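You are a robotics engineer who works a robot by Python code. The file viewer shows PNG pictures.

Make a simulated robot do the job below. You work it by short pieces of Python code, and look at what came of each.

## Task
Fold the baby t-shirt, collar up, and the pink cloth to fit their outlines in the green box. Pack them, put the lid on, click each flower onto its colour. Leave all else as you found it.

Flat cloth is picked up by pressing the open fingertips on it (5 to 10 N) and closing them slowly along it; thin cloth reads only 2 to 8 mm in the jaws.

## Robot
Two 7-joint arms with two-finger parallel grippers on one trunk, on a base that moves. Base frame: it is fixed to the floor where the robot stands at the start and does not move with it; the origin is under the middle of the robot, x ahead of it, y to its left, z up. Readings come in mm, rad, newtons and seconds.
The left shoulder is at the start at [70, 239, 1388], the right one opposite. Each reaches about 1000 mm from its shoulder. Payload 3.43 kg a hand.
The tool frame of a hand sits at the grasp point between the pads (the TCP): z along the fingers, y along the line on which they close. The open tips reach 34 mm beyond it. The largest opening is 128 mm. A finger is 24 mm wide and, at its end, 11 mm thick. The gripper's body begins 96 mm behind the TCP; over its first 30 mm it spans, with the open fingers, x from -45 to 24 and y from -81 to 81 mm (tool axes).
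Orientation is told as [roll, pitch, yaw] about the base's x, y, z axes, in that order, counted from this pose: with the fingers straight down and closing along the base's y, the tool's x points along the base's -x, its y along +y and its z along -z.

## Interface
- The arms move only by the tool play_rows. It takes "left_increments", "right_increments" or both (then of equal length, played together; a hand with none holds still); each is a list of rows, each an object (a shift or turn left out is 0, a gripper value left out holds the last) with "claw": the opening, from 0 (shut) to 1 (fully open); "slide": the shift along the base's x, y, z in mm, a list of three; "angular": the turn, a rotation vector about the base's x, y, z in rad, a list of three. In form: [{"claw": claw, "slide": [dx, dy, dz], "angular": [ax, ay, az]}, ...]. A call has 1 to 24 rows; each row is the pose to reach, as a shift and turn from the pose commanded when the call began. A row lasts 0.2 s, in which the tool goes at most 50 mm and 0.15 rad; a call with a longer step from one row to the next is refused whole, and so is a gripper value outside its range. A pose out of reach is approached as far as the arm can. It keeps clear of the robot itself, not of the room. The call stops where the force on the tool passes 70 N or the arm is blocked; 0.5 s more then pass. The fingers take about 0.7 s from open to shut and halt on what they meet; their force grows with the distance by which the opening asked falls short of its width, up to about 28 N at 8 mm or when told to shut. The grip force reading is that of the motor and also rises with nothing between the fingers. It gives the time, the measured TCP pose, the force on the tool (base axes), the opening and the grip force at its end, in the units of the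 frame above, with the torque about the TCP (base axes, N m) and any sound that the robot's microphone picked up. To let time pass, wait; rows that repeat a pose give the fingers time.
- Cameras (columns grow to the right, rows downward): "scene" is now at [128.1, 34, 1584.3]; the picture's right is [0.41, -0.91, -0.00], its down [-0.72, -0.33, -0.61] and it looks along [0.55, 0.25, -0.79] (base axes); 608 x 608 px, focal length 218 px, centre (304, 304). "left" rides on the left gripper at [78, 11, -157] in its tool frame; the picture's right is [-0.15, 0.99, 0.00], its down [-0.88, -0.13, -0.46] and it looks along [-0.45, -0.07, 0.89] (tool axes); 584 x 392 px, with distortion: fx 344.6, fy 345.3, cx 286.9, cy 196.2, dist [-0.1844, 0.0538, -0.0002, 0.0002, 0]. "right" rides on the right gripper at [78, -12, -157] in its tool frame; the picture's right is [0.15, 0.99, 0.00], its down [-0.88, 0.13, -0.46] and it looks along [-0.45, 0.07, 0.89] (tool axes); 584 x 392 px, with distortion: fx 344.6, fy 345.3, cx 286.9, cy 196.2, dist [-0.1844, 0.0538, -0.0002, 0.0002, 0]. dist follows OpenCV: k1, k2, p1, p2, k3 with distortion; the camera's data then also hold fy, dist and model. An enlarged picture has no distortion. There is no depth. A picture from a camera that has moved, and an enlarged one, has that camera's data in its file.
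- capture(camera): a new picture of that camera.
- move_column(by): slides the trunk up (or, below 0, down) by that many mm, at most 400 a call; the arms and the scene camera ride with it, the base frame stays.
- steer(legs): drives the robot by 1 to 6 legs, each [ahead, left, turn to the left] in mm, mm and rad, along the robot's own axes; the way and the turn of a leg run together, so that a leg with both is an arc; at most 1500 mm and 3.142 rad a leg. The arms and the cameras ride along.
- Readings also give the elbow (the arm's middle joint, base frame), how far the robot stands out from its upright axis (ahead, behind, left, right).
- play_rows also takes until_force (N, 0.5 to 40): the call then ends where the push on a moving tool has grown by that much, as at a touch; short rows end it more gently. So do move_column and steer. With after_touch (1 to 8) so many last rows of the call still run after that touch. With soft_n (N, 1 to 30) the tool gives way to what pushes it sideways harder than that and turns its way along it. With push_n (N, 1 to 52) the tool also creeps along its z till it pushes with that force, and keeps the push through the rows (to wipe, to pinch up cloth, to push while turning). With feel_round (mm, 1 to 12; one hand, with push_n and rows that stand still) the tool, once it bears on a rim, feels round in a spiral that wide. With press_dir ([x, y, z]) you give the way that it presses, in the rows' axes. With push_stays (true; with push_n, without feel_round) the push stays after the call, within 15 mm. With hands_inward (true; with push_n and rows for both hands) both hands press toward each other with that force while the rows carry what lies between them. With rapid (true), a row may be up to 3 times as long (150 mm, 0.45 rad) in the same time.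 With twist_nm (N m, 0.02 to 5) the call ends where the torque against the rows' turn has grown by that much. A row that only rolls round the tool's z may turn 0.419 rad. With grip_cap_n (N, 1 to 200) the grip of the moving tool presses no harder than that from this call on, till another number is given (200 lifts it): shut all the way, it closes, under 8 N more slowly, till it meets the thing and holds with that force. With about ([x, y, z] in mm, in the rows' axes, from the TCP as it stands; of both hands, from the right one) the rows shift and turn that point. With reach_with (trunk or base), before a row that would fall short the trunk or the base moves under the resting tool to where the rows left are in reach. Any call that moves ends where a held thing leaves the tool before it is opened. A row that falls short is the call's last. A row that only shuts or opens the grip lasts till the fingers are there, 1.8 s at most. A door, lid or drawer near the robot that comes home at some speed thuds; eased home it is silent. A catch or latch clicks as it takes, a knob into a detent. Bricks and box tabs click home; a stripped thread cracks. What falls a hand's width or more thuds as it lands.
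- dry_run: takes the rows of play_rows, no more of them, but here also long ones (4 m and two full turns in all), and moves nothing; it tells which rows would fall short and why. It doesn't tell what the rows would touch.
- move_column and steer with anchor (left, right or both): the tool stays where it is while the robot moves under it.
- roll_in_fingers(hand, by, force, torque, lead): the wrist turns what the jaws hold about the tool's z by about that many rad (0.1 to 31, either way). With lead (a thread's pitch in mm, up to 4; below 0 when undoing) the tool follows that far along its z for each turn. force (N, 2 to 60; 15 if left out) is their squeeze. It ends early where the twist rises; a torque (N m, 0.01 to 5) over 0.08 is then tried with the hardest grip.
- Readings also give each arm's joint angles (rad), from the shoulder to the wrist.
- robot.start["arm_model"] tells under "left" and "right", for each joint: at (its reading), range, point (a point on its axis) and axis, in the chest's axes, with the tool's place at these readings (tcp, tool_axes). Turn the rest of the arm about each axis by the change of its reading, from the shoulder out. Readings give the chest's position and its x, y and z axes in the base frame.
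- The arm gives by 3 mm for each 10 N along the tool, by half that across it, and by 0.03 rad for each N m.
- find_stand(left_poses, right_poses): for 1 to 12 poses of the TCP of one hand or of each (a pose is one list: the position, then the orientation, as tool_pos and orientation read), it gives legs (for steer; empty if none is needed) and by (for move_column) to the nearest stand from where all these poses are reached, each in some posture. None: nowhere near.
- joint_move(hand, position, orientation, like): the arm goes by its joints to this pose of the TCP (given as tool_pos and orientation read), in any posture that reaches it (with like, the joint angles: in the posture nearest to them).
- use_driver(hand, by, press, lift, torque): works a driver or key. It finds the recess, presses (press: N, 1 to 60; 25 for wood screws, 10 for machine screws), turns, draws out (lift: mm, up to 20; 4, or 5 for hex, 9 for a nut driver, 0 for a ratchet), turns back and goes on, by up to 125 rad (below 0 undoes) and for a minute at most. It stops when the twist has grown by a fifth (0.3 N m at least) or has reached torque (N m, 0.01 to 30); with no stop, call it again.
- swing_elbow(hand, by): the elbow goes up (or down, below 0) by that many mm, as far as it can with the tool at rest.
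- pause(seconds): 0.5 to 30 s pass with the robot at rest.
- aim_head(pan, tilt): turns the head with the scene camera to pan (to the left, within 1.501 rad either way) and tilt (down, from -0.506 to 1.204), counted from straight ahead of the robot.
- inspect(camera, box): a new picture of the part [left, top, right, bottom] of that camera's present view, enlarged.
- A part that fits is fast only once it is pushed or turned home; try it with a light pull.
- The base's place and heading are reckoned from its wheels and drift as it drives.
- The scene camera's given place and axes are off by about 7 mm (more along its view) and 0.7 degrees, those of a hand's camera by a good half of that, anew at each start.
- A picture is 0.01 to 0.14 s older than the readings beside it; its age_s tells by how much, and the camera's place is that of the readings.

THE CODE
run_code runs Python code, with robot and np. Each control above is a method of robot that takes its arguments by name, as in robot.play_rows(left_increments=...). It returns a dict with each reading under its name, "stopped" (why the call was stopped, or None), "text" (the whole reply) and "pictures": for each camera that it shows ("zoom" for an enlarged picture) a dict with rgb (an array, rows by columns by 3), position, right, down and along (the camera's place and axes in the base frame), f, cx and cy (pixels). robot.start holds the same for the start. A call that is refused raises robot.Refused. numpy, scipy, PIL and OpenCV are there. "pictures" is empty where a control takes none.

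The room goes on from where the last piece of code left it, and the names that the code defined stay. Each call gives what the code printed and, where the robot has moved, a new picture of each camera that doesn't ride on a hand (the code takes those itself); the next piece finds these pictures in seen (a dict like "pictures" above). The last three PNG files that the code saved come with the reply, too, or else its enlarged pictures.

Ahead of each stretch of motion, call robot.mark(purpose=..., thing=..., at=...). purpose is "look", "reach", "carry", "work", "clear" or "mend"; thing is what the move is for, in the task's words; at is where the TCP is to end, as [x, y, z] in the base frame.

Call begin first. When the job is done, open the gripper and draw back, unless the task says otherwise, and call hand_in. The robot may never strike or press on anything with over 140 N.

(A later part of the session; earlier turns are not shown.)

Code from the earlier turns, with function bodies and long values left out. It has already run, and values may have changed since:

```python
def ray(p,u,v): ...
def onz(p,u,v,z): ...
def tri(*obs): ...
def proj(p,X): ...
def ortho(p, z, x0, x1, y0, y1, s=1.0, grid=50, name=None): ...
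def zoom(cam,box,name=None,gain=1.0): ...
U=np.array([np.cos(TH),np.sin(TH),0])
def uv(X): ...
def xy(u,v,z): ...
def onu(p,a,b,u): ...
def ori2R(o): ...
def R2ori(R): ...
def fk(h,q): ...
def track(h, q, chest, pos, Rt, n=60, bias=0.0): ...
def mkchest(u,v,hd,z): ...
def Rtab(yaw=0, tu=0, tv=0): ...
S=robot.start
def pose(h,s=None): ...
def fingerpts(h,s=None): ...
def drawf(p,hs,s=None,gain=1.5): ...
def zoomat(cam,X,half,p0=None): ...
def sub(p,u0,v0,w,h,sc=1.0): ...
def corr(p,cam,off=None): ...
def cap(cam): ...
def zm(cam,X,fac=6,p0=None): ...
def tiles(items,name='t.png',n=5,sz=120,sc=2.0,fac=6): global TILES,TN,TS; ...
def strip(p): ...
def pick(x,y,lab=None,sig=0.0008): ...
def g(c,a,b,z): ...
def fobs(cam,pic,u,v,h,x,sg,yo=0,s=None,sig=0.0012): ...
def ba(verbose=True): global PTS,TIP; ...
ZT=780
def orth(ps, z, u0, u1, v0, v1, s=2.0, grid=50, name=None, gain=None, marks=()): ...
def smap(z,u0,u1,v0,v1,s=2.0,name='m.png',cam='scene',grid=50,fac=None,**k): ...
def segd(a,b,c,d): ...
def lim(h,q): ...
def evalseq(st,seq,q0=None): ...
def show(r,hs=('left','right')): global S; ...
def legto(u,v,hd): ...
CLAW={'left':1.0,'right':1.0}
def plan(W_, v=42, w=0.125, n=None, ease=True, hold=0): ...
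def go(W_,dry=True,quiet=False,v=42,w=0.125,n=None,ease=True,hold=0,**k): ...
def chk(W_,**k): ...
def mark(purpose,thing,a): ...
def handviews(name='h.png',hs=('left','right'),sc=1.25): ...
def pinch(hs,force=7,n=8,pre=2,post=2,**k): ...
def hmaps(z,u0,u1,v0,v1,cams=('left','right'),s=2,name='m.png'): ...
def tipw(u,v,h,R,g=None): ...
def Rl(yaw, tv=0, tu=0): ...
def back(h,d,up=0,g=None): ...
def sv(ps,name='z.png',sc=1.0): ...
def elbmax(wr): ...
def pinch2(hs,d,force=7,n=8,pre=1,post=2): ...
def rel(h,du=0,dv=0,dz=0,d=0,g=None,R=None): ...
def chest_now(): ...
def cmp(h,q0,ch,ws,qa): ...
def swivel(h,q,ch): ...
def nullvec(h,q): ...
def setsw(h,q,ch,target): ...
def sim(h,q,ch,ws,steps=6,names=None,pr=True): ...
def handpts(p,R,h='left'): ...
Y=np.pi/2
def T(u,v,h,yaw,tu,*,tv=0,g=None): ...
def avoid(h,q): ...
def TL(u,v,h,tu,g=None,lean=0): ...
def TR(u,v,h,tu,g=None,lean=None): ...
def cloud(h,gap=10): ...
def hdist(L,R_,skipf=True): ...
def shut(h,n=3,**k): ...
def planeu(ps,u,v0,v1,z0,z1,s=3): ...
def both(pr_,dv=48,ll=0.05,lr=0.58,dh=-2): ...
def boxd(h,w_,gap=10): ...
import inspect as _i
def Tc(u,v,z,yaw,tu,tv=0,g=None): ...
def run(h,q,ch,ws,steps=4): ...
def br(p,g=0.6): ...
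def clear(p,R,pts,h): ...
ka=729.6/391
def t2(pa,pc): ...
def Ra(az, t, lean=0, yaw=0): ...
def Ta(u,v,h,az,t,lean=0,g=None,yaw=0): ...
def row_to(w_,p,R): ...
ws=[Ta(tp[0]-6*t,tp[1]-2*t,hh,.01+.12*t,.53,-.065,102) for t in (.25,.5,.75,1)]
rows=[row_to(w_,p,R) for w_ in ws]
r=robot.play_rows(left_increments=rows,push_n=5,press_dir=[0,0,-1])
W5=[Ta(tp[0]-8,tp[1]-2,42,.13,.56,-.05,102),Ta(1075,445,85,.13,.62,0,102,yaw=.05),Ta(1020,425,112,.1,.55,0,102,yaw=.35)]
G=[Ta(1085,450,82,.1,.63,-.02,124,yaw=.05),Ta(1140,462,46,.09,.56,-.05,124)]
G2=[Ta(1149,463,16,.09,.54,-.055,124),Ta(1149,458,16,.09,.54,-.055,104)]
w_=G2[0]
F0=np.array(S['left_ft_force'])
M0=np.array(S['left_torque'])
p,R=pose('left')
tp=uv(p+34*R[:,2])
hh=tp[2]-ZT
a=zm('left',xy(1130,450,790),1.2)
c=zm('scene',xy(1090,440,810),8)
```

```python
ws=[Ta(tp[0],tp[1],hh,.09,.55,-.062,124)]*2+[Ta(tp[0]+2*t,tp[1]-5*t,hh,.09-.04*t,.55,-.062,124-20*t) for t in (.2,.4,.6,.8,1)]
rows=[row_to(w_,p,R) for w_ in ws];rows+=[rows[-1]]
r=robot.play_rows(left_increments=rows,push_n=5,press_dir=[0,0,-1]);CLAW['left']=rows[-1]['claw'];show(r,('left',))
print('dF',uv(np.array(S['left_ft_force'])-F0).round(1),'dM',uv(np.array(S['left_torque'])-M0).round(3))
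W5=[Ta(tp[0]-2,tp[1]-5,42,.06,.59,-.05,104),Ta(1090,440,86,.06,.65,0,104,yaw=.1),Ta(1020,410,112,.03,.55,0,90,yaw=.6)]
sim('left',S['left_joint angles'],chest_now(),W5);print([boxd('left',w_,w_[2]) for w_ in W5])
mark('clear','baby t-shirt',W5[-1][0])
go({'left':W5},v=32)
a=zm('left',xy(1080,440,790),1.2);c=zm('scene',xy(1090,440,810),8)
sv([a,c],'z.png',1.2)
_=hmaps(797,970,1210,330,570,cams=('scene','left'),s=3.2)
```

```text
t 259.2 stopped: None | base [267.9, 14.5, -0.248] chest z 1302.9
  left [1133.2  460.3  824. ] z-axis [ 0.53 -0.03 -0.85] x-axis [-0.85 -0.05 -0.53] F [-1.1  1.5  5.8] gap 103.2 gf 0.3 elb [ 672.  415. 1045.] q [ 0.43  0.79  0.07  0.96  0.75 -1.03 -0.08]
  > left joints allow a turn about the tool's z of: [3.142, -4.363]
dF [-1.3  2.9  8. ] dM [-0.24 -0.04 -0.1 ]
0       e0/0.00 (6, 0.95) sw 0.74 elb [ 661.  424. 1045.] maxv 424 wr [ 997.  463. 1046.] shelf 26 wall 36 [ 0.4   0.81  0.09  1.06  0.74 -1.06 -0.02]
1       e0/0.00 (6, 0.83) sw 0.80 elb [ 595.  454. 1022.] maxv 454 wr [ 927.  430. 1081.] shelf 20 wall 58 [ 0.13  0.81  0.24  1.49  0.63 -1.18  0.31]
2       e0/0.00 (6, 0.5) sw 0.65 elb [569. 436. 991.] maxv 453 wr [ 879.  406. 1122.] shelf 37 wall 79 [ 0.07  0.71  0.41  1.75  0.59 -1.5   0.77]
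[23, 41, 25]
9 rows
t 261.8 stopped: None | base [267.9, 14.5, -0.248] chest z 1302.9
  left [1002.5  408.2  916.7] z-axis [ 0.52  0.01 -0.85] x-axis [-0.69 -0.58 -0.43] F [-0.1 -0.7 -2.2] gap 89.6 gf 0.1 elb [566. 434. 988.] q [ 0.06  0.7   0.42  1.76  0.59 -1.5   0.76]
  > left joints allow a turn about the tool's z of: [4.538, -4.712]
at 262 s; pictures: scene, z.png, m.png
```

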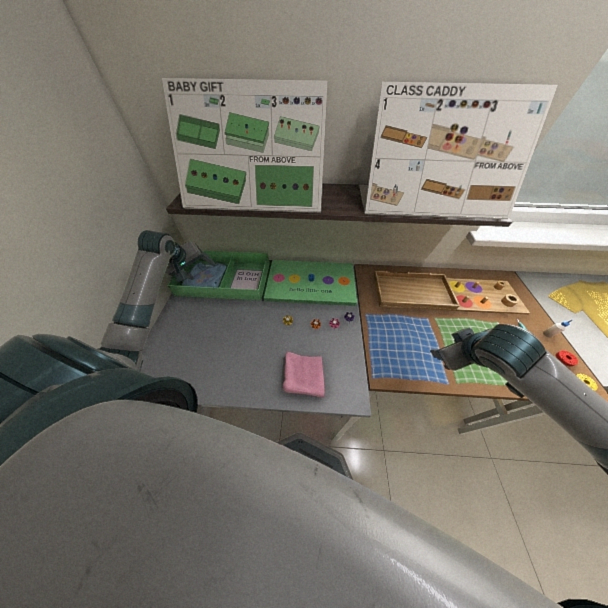

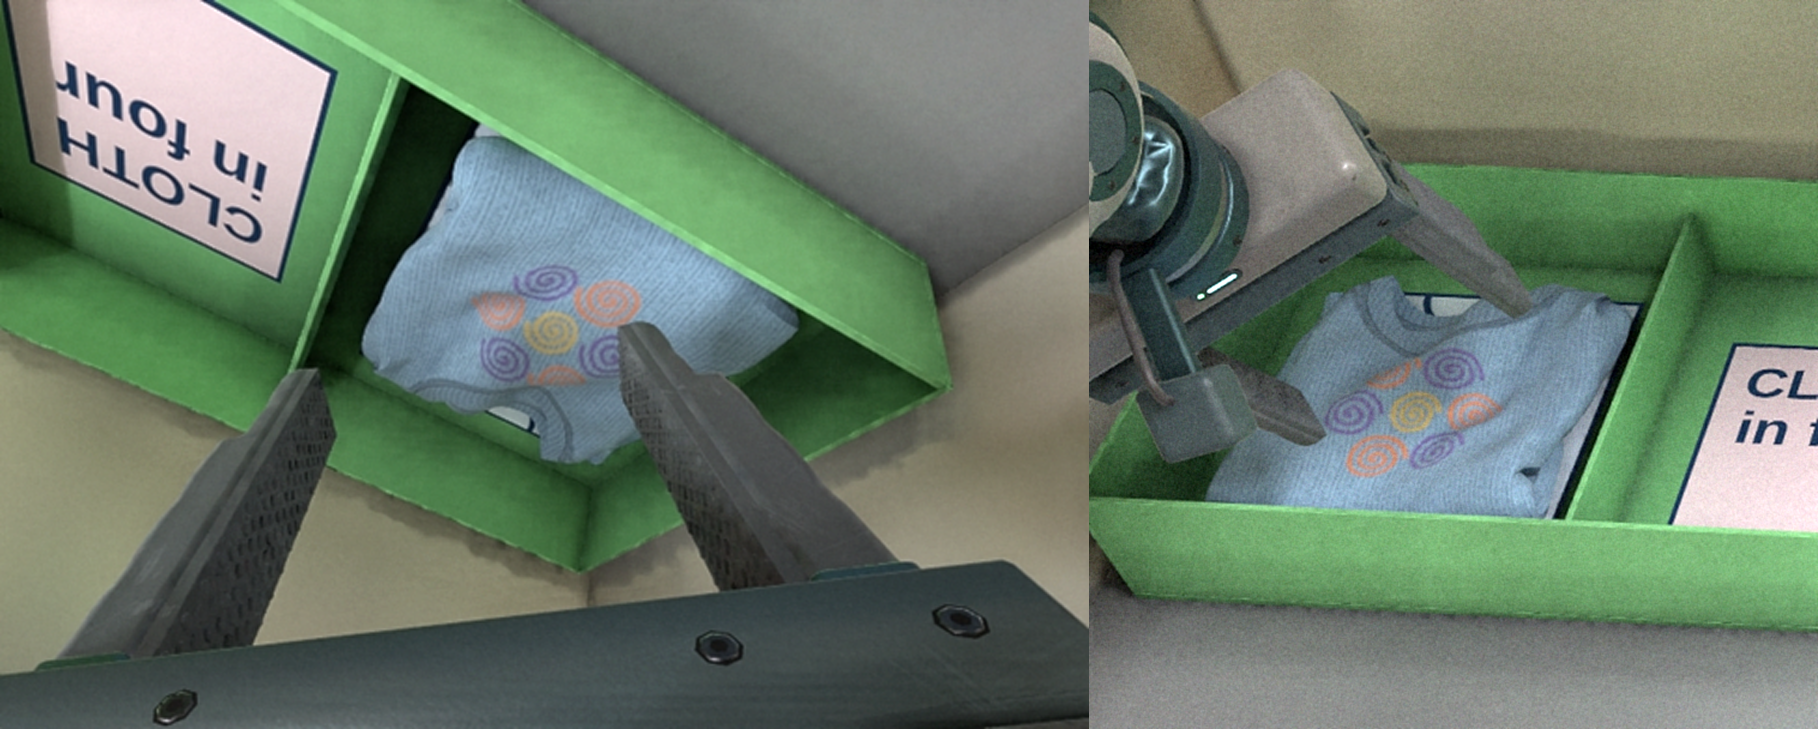

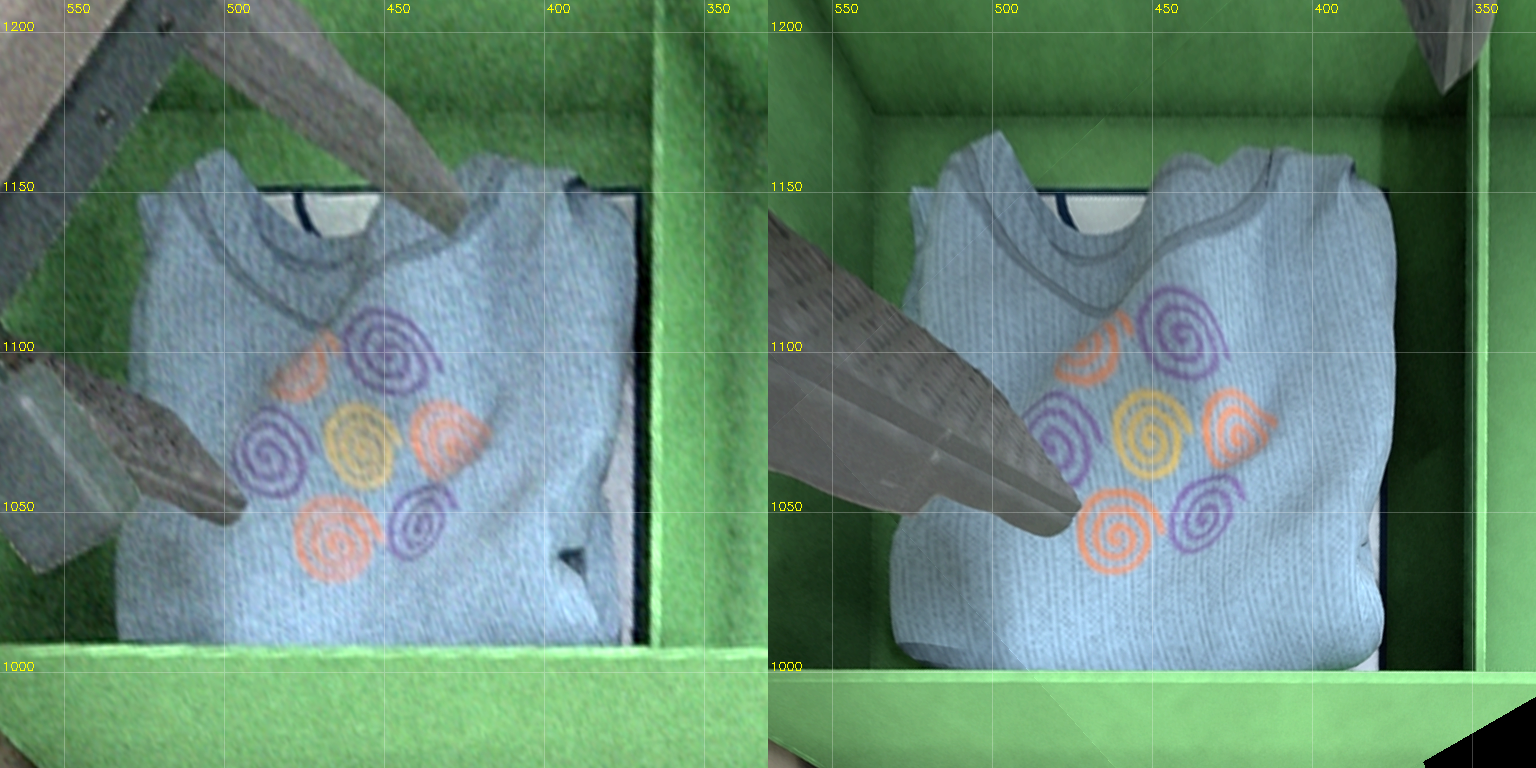

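```python
_=smap(790,560,770,-120,90,s=4,name='m.png')
_=smap(783,960,1210,160,370,s=3.4,name='m2.png')
ch=chest_now();p,R=pose('left')
for z in (1400,1450):
  for yw in (Y,):
    q=S['left_joint angles']
    for zz in np.linspace(1303,z,4): c2=(np.r_[ch[0][:2],zz],ch[1]);q=track('left',q,c2,p,R)[0]
    print(z,yw)
    sim('left',q,c2,[T(850,250,100,.6*yw,.4),T(610,-15,55,yw,0),T(610,-15,3,yw,0),T(635,-15,70,yw,.35),T(690,0,150,yw,.7),T(930,220,195,yw,.9),T(1050,262,185,yw,1.0),T(1140,262,110,yw,1.0),T(1045,262,18,yw,.45),T(1020,200,120,yw*.7,.6)])
```

```text
1400 1.5707963267948966
0       e0/0.00 (6, 0.32) sw 0.42 elb [443. 319. 993.] maxv 399 wr [ 745.  250. 1129.] shelf 53 wall 196 [-0.13  0.3   0.32  2.14  0.27 -1.69  1.17]
1       e0/0.00 (2, 0.0) sw -0.61 elb [ 292.   51. 1011.] maxv 278 wr [ 610.  -15. 1105.] shelf 182 wall 464 [-0.26 -0.4  -0.06  2.22 -0.44 -1.94  1.73]
2       e0/0.00 (2, 0.11) sw -0.51 elb [295.  96. 998.] maxv 96 wr [ 610.  -15. 1053.] shelf 341 wall 419 [-0.28 -0.29 -0.1   2.1  -0.32 -1.83  1.88]
3       e0/0.00 (2, 0.14) sw -0.58 elb [ 247.  120. 1011.] maxv 120 wr [ 543.  -15. 1104.] shelf 356 wall 395 [-0.41 -0.26 -0.28  2.31 -0.51 -1.61  1.94]
4       e0/0.00 (4, 0.08) sw -0.54 elb [ 241.  150. 1010.] maxv 150 wr [ 516.   -0. 1136.] shelf 347 wall 365 [-0.44 -0.2  -0.37  2.43 -0.66 -1.41  1.98]
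5       e0/0.00 (4, 0.27) sw 0.44 elb [433. 323. 994.] maxv 323 wr [ 719.  220. 1143.] shelf 134 wall 192 [-0.16  0.3   0.23  2.25  0.07 -1.27  1.92]
6       e0/0.00 (4, 0.62) sw 0.48 elb [ 509.  335. 1009.] maxv 335 wr [ 823.  262. 1111.] shelf 36 wall 180 [ 0.    0.4   0.25  1.89  0.15 -1.    1.87]
7       e0/0.00 (2, 0.8) sw 0.43 elb [ 578.  305. 1021.] maxv 330 wr [ 913.  262. 1036.] shelf 38 wall 210 [ 0.19  0.4   0.17  1.44  0.15 -0.72  1.81]
8       e0/0.00 (6, 0.76) sw 0.50 elb [ 594.  318. 1033.] maxv 318 wr [ 928.  262. 1041.] shelf 58 wall 197 [ 0.23  0.45  0.1   1.4   0.32 -1.24  1.79]
9       e0/0.00 (6, 0.63) sw 0.64 elb [ 578.  354. 1041.] maxv 354 wr [ 868.  200. 1123.] shelf 30 wall 161 [ 0.16  0.54 -0.06  1.8   0.27 -1.38  1.62]
1450 1.5707963267948966
0       e0/0.00 (6, 0.46) sw 0.39 elb [ 424.  302. 1037.] maxv 386 wr [ 745.  250. 1129.] shelf 53 wall 213 [-0.16  0.24  0.32  2.03  0.22 -1.54  1.12]
1       e0/0.00 (2, 0.0) sw -0.65 elb [ 282.   56. 1063.] maxv 260 wr [ 610.  -15. 1105.] shelf 182 wall 459 [-0.28 -0.4  -0.02  2.1  -0.4  -1.78  1.75]
2       e0/0.00 (2, 0.12) sw -0.52 elb [ 293.  104. 1047.] maxv 104 wr [ 610.  -15. 1053.] shelf 341 wall 411 [-0.29 -0.28 -0.08  1.96 -0.29 -1.68  1.9 ]
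3       e0/0.00 (2, 0.14) sw -0.62 elb [ 238.  126. 1064.] maxv 126 wr [ 543.  -15. 1104.] shelf 356 wall 389 [-0.44 -0.26 -0.23  2.18 -0.48 -1.46  1.97]
4       e0/0.00 (2, 0.19) sw -0.61 elb [ 223.  153. 1068.] maxv 153 wr [ 516.   -0. 1136.] shelf 347 wall 362 [-0.49 -0.21 -0.31  2.31 -0.64 -1.23  2.03]
5       e0/0.00 (4, 0.38) sw 0.48 elb [ 414.  329. 1046.] maxv 329 wr [ 719.  220. 1143.] shelf 134 wall 186 [-0.21  0.3   0.19  2.14  0.03 -1.11  1.96]
6       e0/0.00 (4, 0.73) sw 0.53 elb [ 498.  340. 1058.] maxv 340 wr [ 823.  262. 1111.] shelf 36 wall 175 [-0.03  0.4   0.19  1.79  0.11 -0.86  1.93]
7       e0/0.00 (2, 0.8) sw 0.49 elb [ 579.  305. 1072.] maxv 335 wr [ 913.  262. 1036.] shelf 38 wall 210 [ 0.2   0.4   0.11  1.3   0.11 -0.58  1.88]
8       e0/0.00 (2, 0.87) sw 0.58 elb [ 598.  320. 1085.] maxv 322 wr [ 928.  262. 1041.] shelf 58 wall 195 [ 0.23  0.46  0.01  1.26  0.34 -1.09  1.82]
9       e0/0.00 (6, 0.77) sw 0.72 elb [ 572.  361. 1091.] maxv 361 wr [ 868.  200. 1123.] shelf 30 wall 154 [ 0.14  0.55 -0.13  1.7   0.25 -1.24  1.68]
at 262 s; pictures: m.png, m2.png
```

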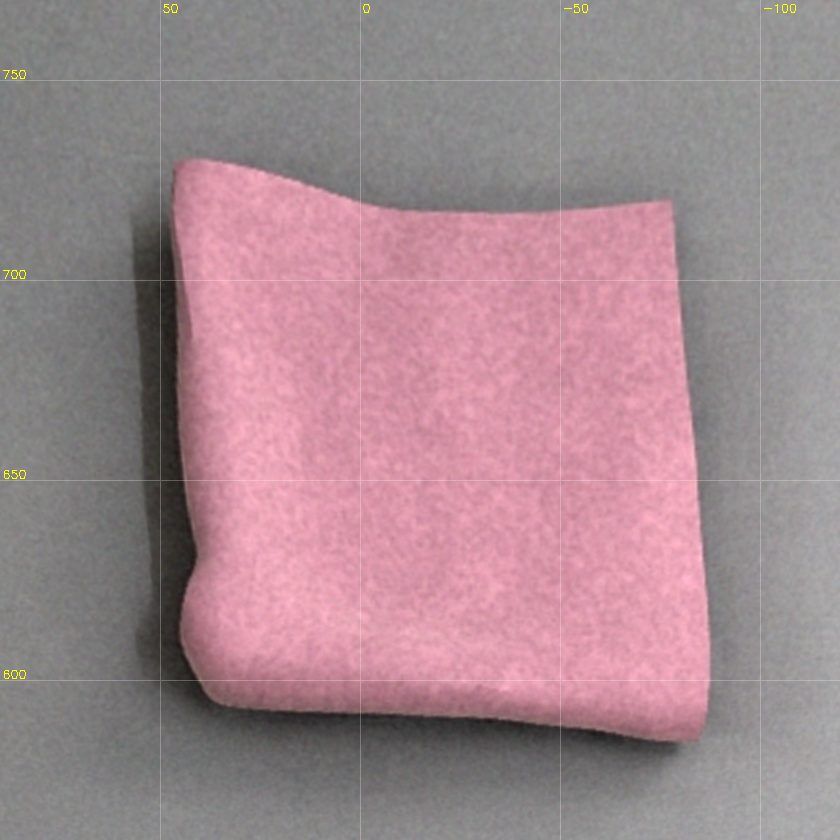

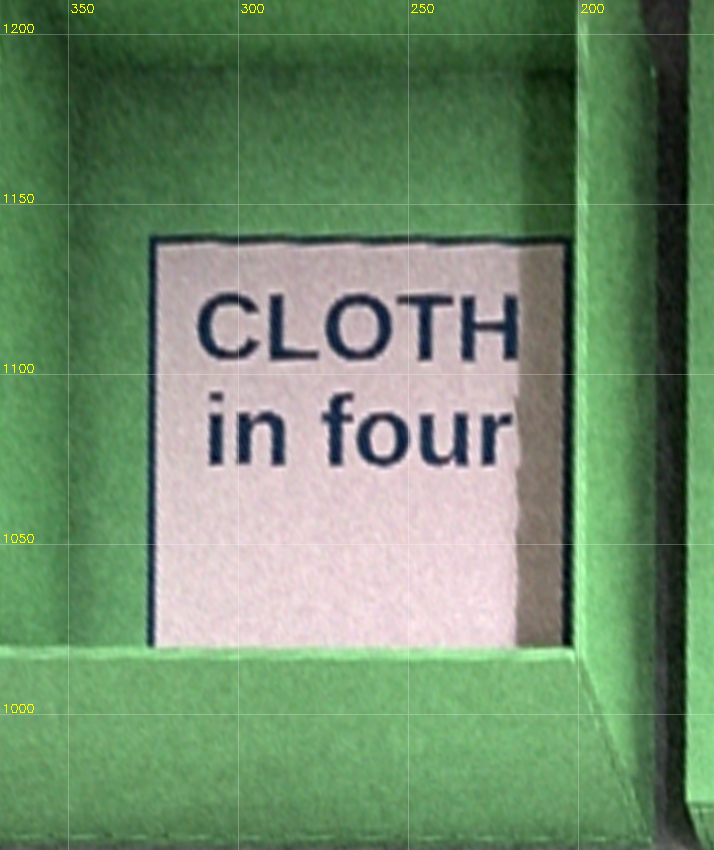

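```python
mark('reach','pink cloth',T(607,-20,55,Y,0)[0])
r=robot.move_column(by=140,anchor='left');show(r)
WP=[T(880,270,105,1.0,.42,g=70),T(700,70,85,1.45,.15,g=60),T(604,-20,52,Y+.03,0,g=56)]
print(robot.dry_run(**plan({'left':WP}))['text'])
q=sim('left',S['left_joint angles'],chest_now(),WP)
```

```text
t 264.6 stopped: None | base [267.9, 14.5, -0.248] chest z 1442.4
  left [1002.2  408.1  916.5] z-axis [ 0.52  0.01 -0.85] x-axis [-0.69 -0.58 -0.43] F [ 0.  -0.8 -2.5] gap 89.6 gf 0.1 elb [ 539.  400. 1092.] q [ 0.02  0.58  0.36  1.52  0.51 -1.18  0.66]
  right [ 688.8 -419.5 1093.8] z-axis [ 0.45 -0.21 -0.87] x-axis [-0.84 -0.43 -0.33] F [ 0.3 -0.9  0.2] gap 59.8 gf 0.0 elb [ 355. -607. 1210.] q [ 0.71  0.78 -0.98  2.31  0.56 -1.73  0.38]
every row is in reach
0       e0/0.00 (6, 0.46) sw 0.39 elb [ 449.  307. 1032.] maxv 389 wr [ 770.  270. 1132.] shelf 50 wall 208 [-0.11  0.27  0.36  1.99  0.26 -1.54  1.14]
1       e0/0.00 (6, 0.16) sw -0.28 elb [ 344.  123. 1024.] maxv 279 wr [ 660.   70. 1132.] shelf 148 wall 392 [-0.19 -0.2   0.1   2.21 -0.22 -1.84  1.59]
2       e0/0.00 (2, 0.09) sw -0.54 elb [ 289.   88. 1044.] maxv 111 wr [ 604.  -20. 1102.] shelf 277 wall 427 [-0.29 -0.31 -0.11  2.12 -0.35 -1.83  1.9 ]
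at 265 s; pictures: scene
```

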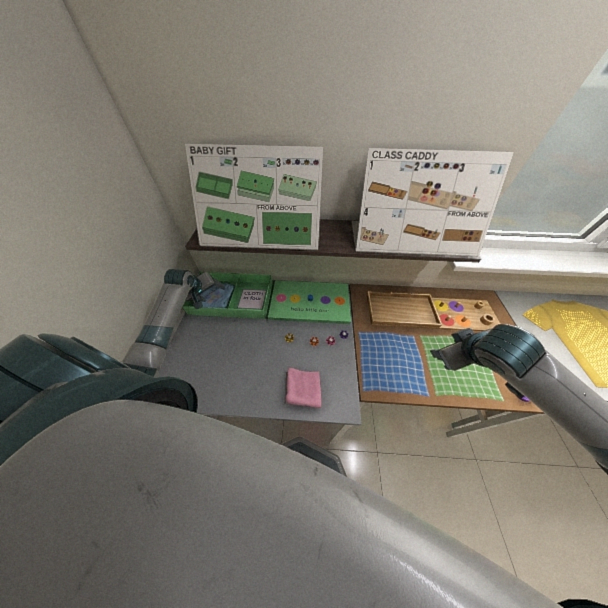

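```python
go({'left':WP})
a=zm('left',xy(620,-20,790),1.0);c=zm('scene',xy(640,-10,800),4)
sv([a,c],'z.png',1.2)
_=hmaps(792,550,760,-120,90,cams=('scene','left'),s=3.4)
```

```text
16 rows
t 269.2 stopped: None | base [267.9, 14.5, -0.248] chest z 1442.8
  left [604.3 -19.6 866.1] z-axis [ 0. -0. -1.] x-axis [ 0.03 -1.    0.  ] F [-0.3  0.4 -0.1] gap 56.0 gf 0.1 elb [ 320.  152. 1026.] q [-0.26 -0.13 -0.26  2.13 -0.2  -1.89  2.12]
  > left joints allow a turn about the tool's z of: [6.283, 0.0]
at 269 s; pictures: scene, z.png, m.png
```

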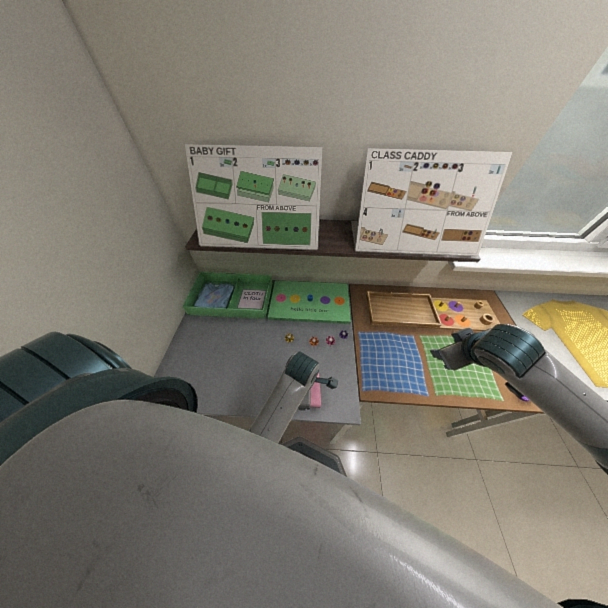

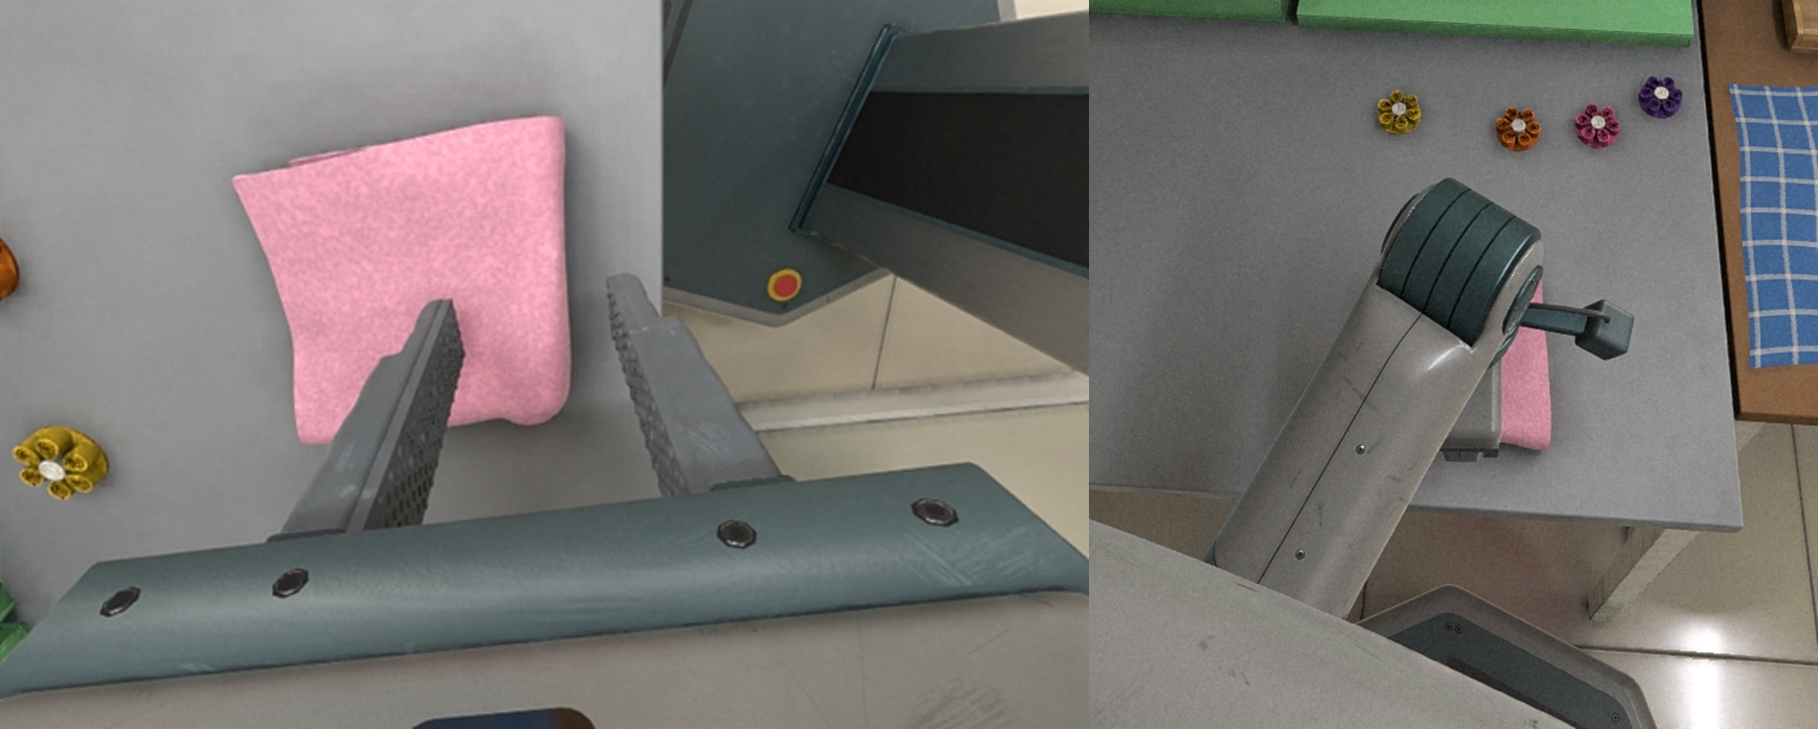

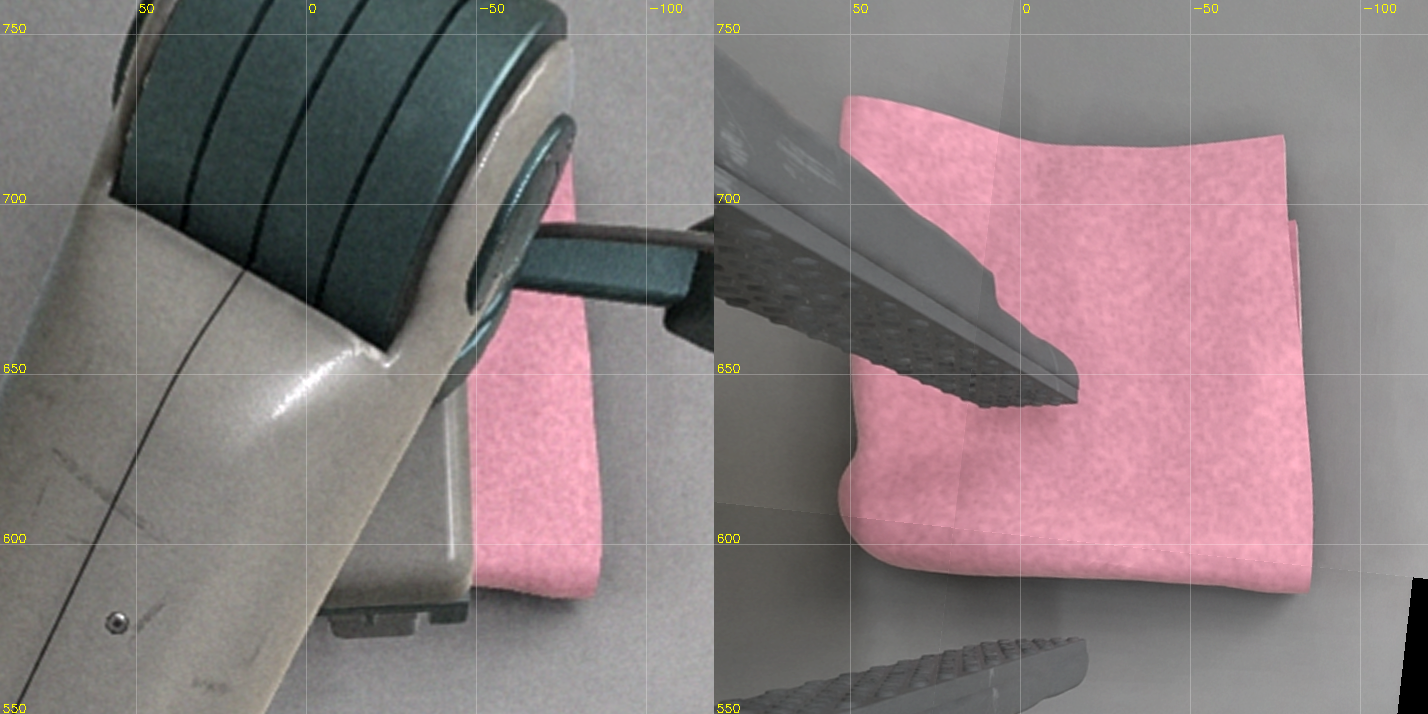

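```python
F0=np.array(S['left_ft_force']);M0=np.array(S['left_torque'])
mark('reach','pink cloth',T(604,-20,4,Y,.06)[0])
go({'left':[T(604,-20,24,Y-.01,.07,g=50)]},v=25)
go({'left':[T(604,-20,-2,Y-.01,.07,g=50)]},n=7,ease=False,until_force=4)
print('tips',uv(pose('left')[0]+34*pose('left')[1][:,2]).round(1),'dF',uv(np.array(S['left_ft_force'])-F0).round(1),'dM',uv(np.array(S['left_torque'])-M0).round(3))
a=zm('left',xy(610,-20,790),1.6);sv([a],'z.png',1.2)
```

```text
3 rows
t 270.3 stopped: None | base [267.9, 14.5, -0.248] chest z 1442.8
  left [601.7 -20.3 838. ] z-axis [ 0.07 -0.   -1.  ] x-axis [-0.01 -1.    0.  ] F [-0.8  0.3  0.2] gap 51.1 gf 0.2 elb [ 305.  167. 1029.] q [-0.31 -0.11 -0.29  2.07 -0.23 -1.74  2.12]
  > left joints allow a turn about the tool's z of: [6.283, 0.0]
7 rows
t 272.0 stopped: stopped in row 6 (left hand): the force on the tool changed by as much as was asked; the commanded pose now lies on the row's line, as far along as the tool got | base [267.9, 14.5, -0.248] chest z 1442.8
  left [601.9 -20.2 825.2] z-axis [ 0.07  0.   -1.  ] x-axis [-0.01 -1.   -0.  ] F [-1.1  0.9  2.7] gap 50.8 gf 0.0 elb [ 303.  169. 1029.] q [-0.31 -0.11 -0.28  2.04 -0.23 -1.7   2.13]
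  > left joints allow a turn about the tool's z of: [6.283, 0.0]
  > stopped in row 6 (left hand): the force on the tool changed by as much as was asked; the commanded pose now lies on the row's line, as far along as the tool got
tips [604.4 -20.2 791.3] dF [-0.8  0.5  2.8] dM [-0.12 -0.12 -0.03]
at 272 s; pictures: scene, z.png
```

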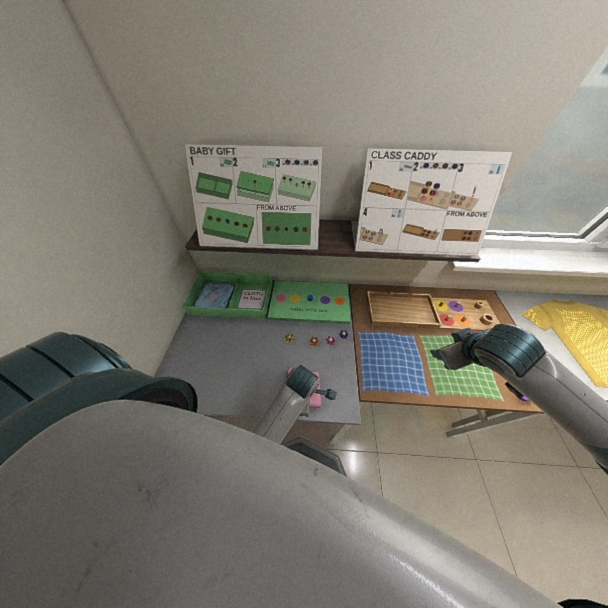

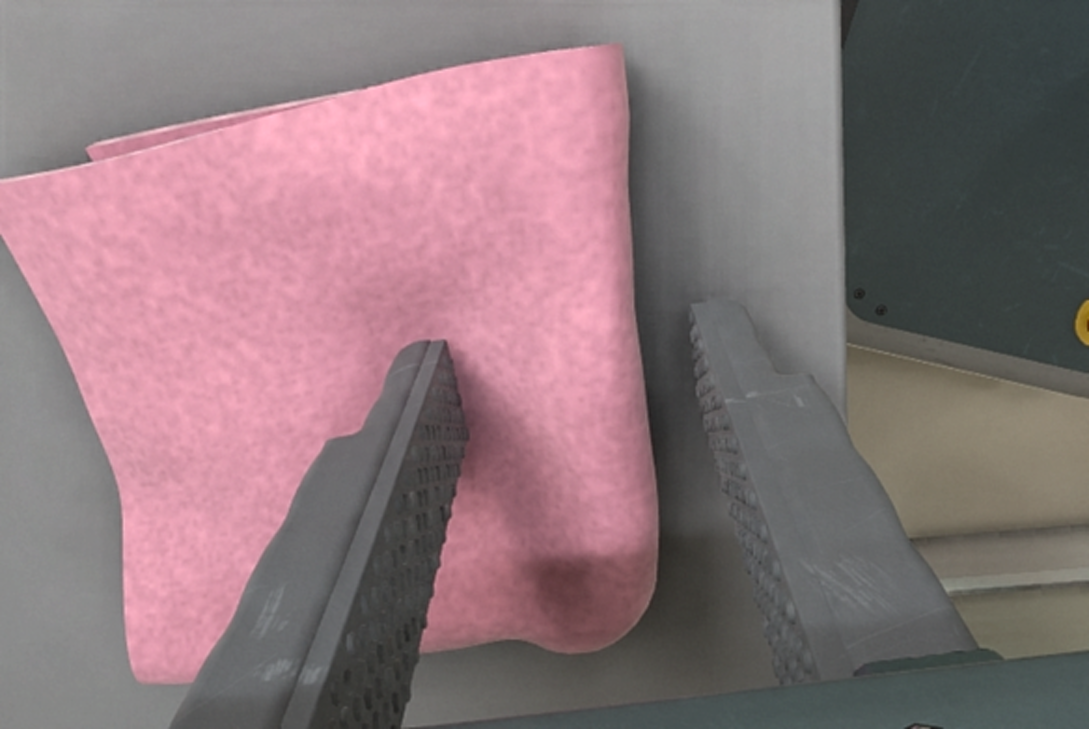

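```python
p,R=pose('left');tp=uv(p+34*R[:,2]);hh=tp[2]-ZT
mark('work','pink cloth',T(tp[0]+17,tp[1],hh,Y,.14)[0])
ws=[T(tp[0],tp[1],hh-2,Y-.01,.14,g=50)]*2+[T(tp[0]+d_*.45,tp[1],hh-2+d_*.5*.14,Y-.01,.14,g=50-d_) for d_ in (7,14,21,28)]+[T(tp[0]+16,tp[1],hh+.4,Y-.01,.14,g=0)]*3
rows=[row_to(w_,p,R) for w_ in ws]
r=robot.play_rows(left_increments=rows,push_n=7,press_dir=[0,0,-1]);CLAW['left']=0.0;show(r,('left',))
a=zm('left',xy(630,-20,790),1.5);c=zm('scene',xy(640,-10,800),6);sv([a,c],'z.png',1.2)
```

```text
t 273.9 stopped: None | base [267.8, 14.5, -0.248] chest z 1442.8
  left [613.6 -20.2 824.6] z-axis [ 0.14 -0.   -0.99] x-axis [-0.01 -1.    0.  ] F [-1.9 -0.2  7.8] gap 10.1 gf 28.1 elb [ 301.  172. 1030.] q [-0.32 -0.1  -0.29  2.04 -0.26 -1.63  2.13]
  > left joints allow a turn about the tool's z of: [6.283, 0.0]
at 274 s; pictures: scene, z.png
```

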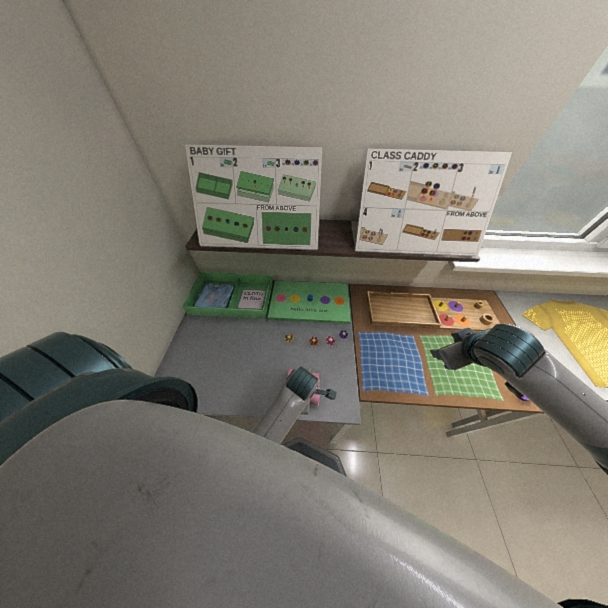

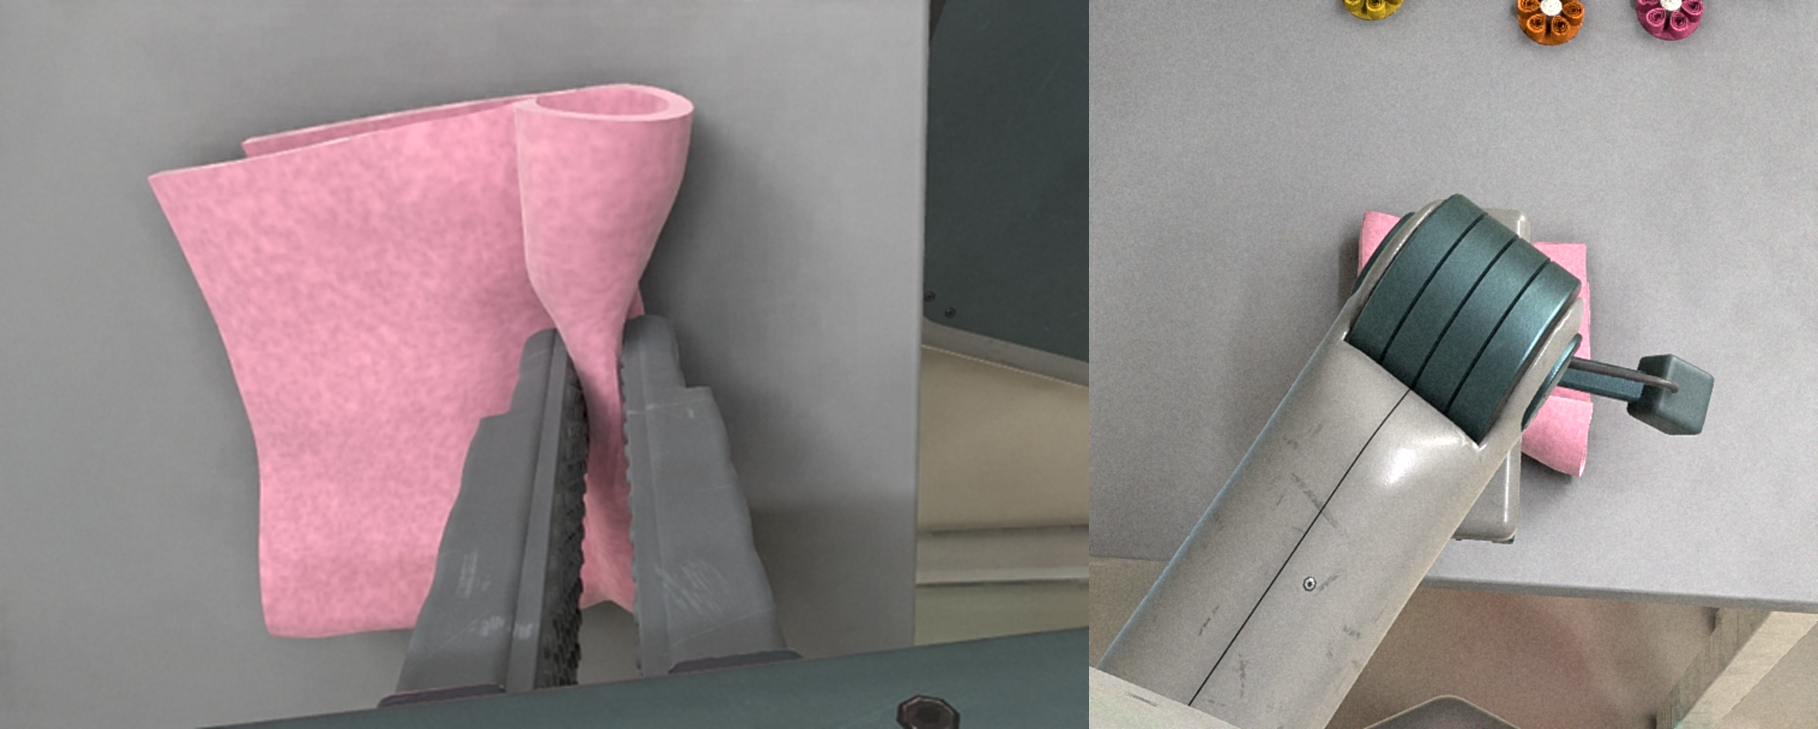

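```python
a=zm('left',xy(615,-82,805),5);b=zm('left',xy(670,-80,790),4);sv([br(a,1.6),br(b,1.6)],'z.png',1.0)
```

```text
at 274 s; pictures: z.png
```

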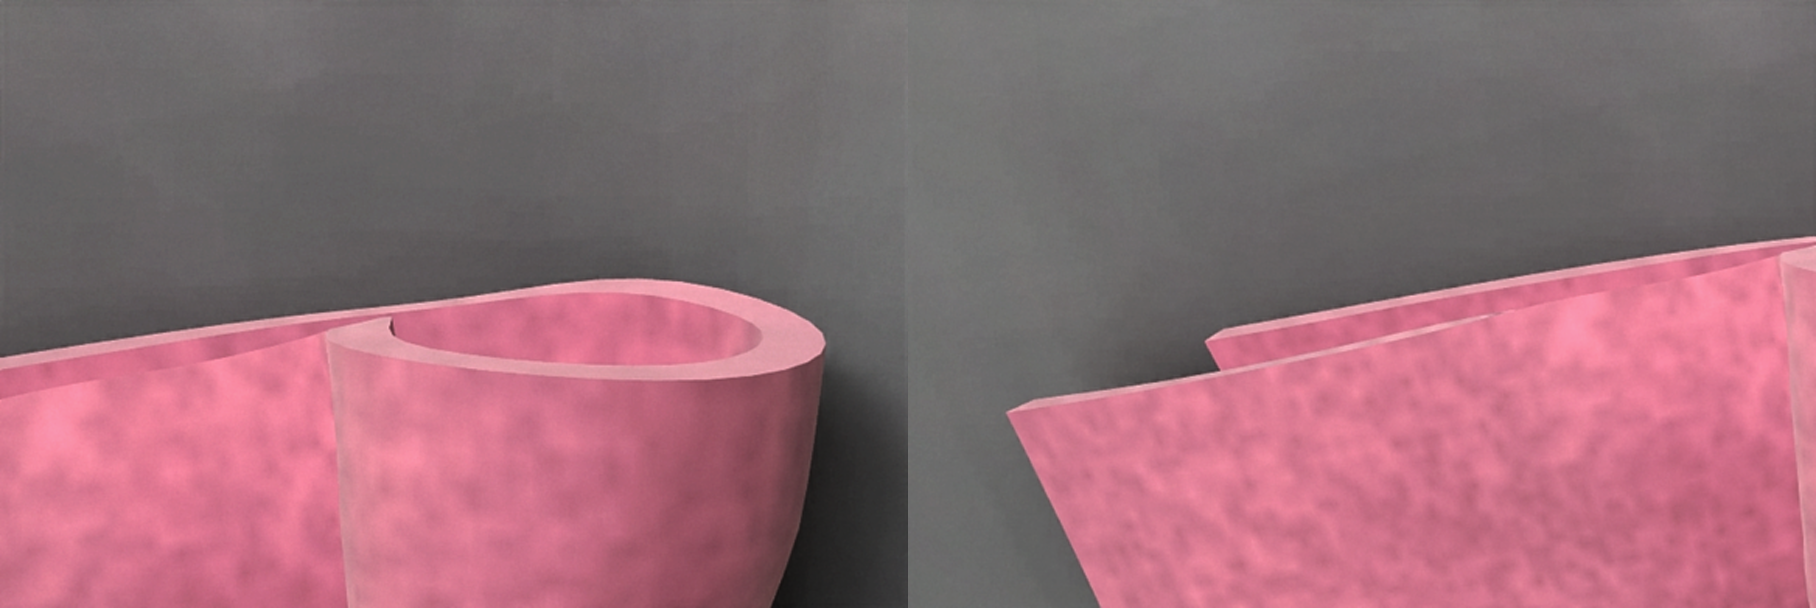

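```python
WC=[T(636,-20,55,Y,.25),T(685,-10,125,Y,.42),T(790,85,178,Y,.66),T(930,225,196,Y,.88),T(1040,264,190,Y,1.0)]
q=sim('left',S['left_joint angles'],chest_now(),WC);chk({'left':WC},v=38)
mark('carry','pink cloth',T(1045,264,20,Y,.45)[0])
go({'left':WC},v=38)
a=zm('left',xy(1060,264,920),1.0);c=zm('scene',xy(1060,264,880),6);sv([a,c],'z.png',1.2)
```

```text
0       e0/0.00 (2, 0.3) sw -0.33 elb [ 298.  170. 1030.] maxv 170 wr [ 569.  -20. 1097.] shelf 356 wall 345 [-0.32 -0.1  -0.33  2.14 -0.34 -1.65  2.14]
1       e0/0.00 (4, 0.23) sw -0.25 elb [ 320.  172. 1025.] maxv 172 wr [ 575.  -10. 1151.] shelf 314 wall 343 [-0.27 -0.08 -0.35  2.29 -0.41 -1.69  2.1 ]
2       e0/0.00 (4, 0.14) sw 0.13 elb [ 370.  251. 1022.] maxv 251 wr [ 625.   85. 1171.] shelf 238 wall 264 [-0.23  0.12 -0.14  2.37 -0.25 -1.55  2.06]
3       e0/0.00 (4, 0.36) sw 0.59 elb [ 427.  359. 1052.] maxv 359 wr [ 722.  225. 1148.] shelf 131 wall 156 [-0.21  0.39  0.15  2.15  0.06 -1.15  2.05]
4       e0/0.00 (4, 0.68) sw 0.62 elb [ 494.  363. 1062.] maxv 363 wr [ 813.  264. 1116.] shelf 42 wall 152 [-0.06  0.46  0.16  1.83  0.11 -0.88  2.01]
17 rows every row is in reach
17 rows
t 278.7 stopped: None | base [267.9, 14.5, -0.248] chest z 1443.3
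  left [1012.6  263.8  985.1] z-axis [ 0.84  0.   -0.54] x-axis [-0.   -1.   -0.01] F [ 0.7 -1.4 -5.2] gap 9.1 gf 27.6 elb [ 493.  365. 1062.] q [-0.07  0.46  0.15  1.84  0.1  -0.88  2.02]
  > left joints allow a turn about the tool's z of: [6.283, -2.094]
at 279 s; pictures: scene, z.png
```

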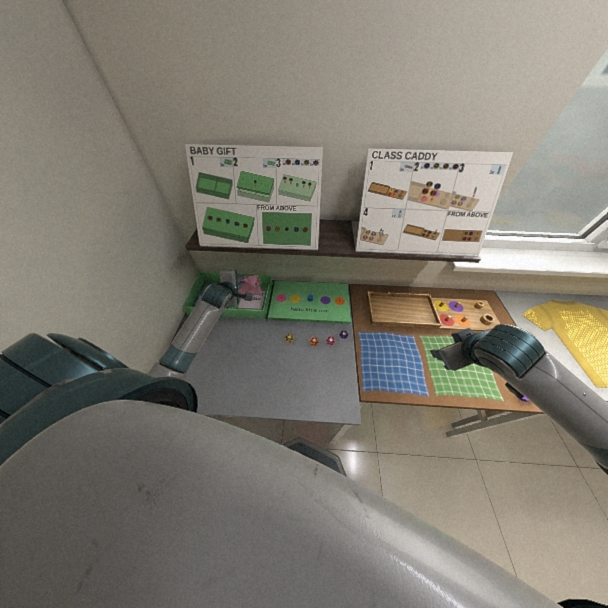

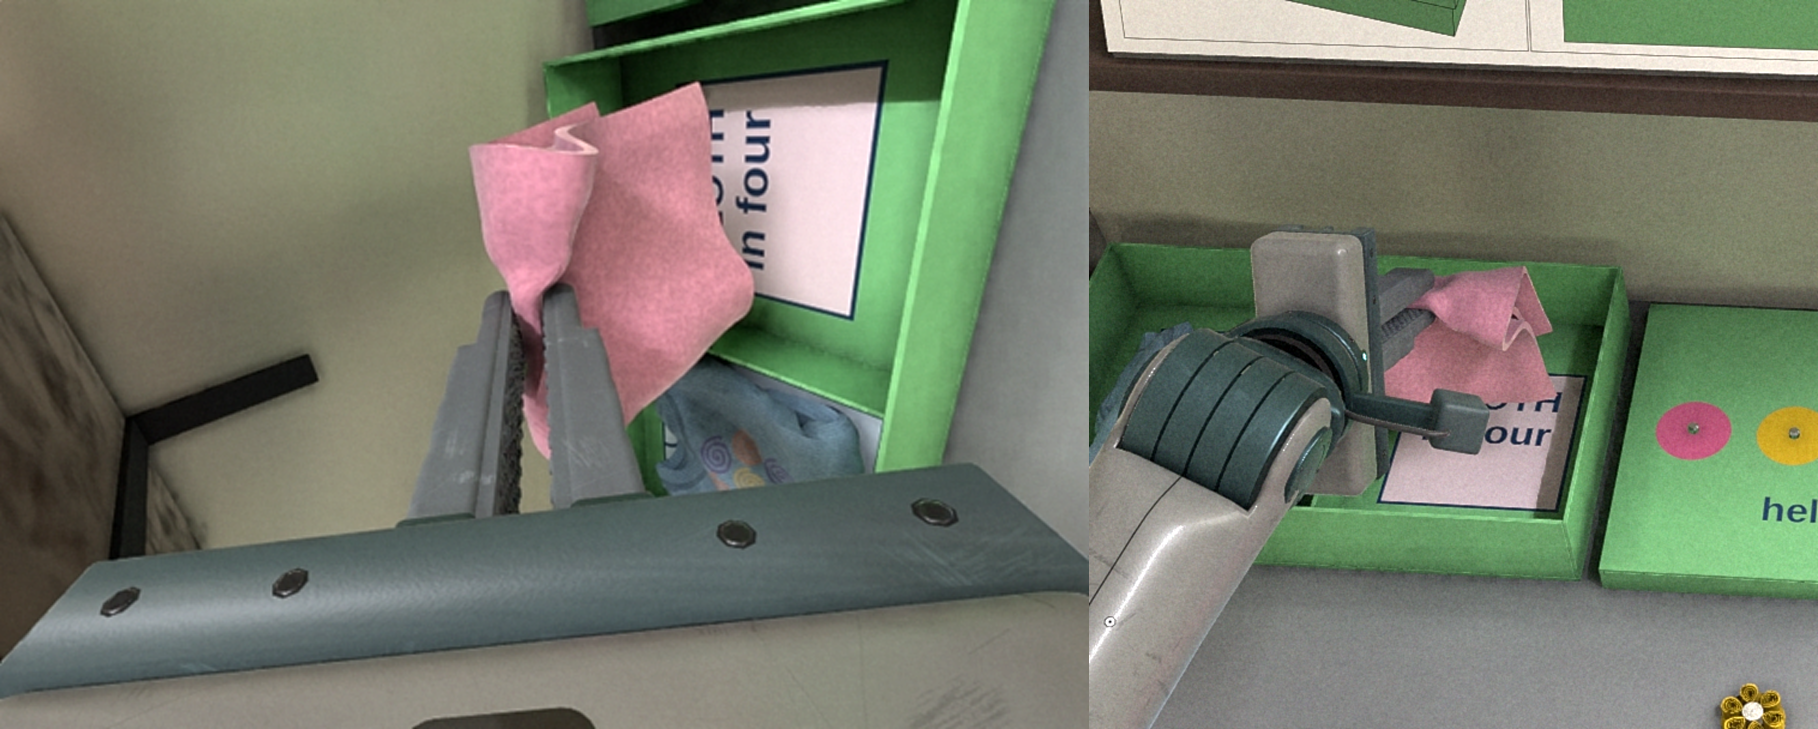

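```python
for nm,pa,pc in [('near R',(700,83),(1555,390)),('far R',(596,103),(1551,330)),('fold R',(597,151),(1507,349)),('fold R top',(471,146),(1525,267))]:
    print(nm,*t2(pa,pc))
print([uv(onz(a,752/ka,300/ka,z)).round() for z in (855,870,885)])
print([uv(onz(a,640/ka,412/ka,z)).round() for z in (855,870,885,900)])
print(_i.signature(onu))
for pa in [(135,425),(315,367)]:
    o,d=ray(a,pa[0]/ka,pa[1]/ka);print(uv(o+d*(1220-o@U)/(d@U)).round())
o,d=ray(a,125/ka,555/ka);print([uv(o+d*(z-o[2])/d[2]).round() for z in (1115,1125)])
```

```text
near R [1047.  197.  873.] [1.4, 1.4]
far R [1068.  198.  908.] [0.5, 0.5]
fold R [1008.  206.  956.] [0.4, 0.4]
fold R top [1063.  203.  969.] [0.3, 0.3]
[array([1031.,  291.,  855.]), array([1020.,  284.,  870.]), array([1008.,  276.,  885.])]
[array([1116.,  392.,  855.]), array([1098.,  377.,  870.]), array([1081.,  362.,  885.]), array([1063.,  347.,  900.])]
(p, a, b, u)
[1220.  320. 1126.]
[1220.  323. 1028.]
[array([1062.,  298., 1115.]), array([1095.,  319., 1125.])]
at 279 s; pictures: none, as the robot has not moved
```

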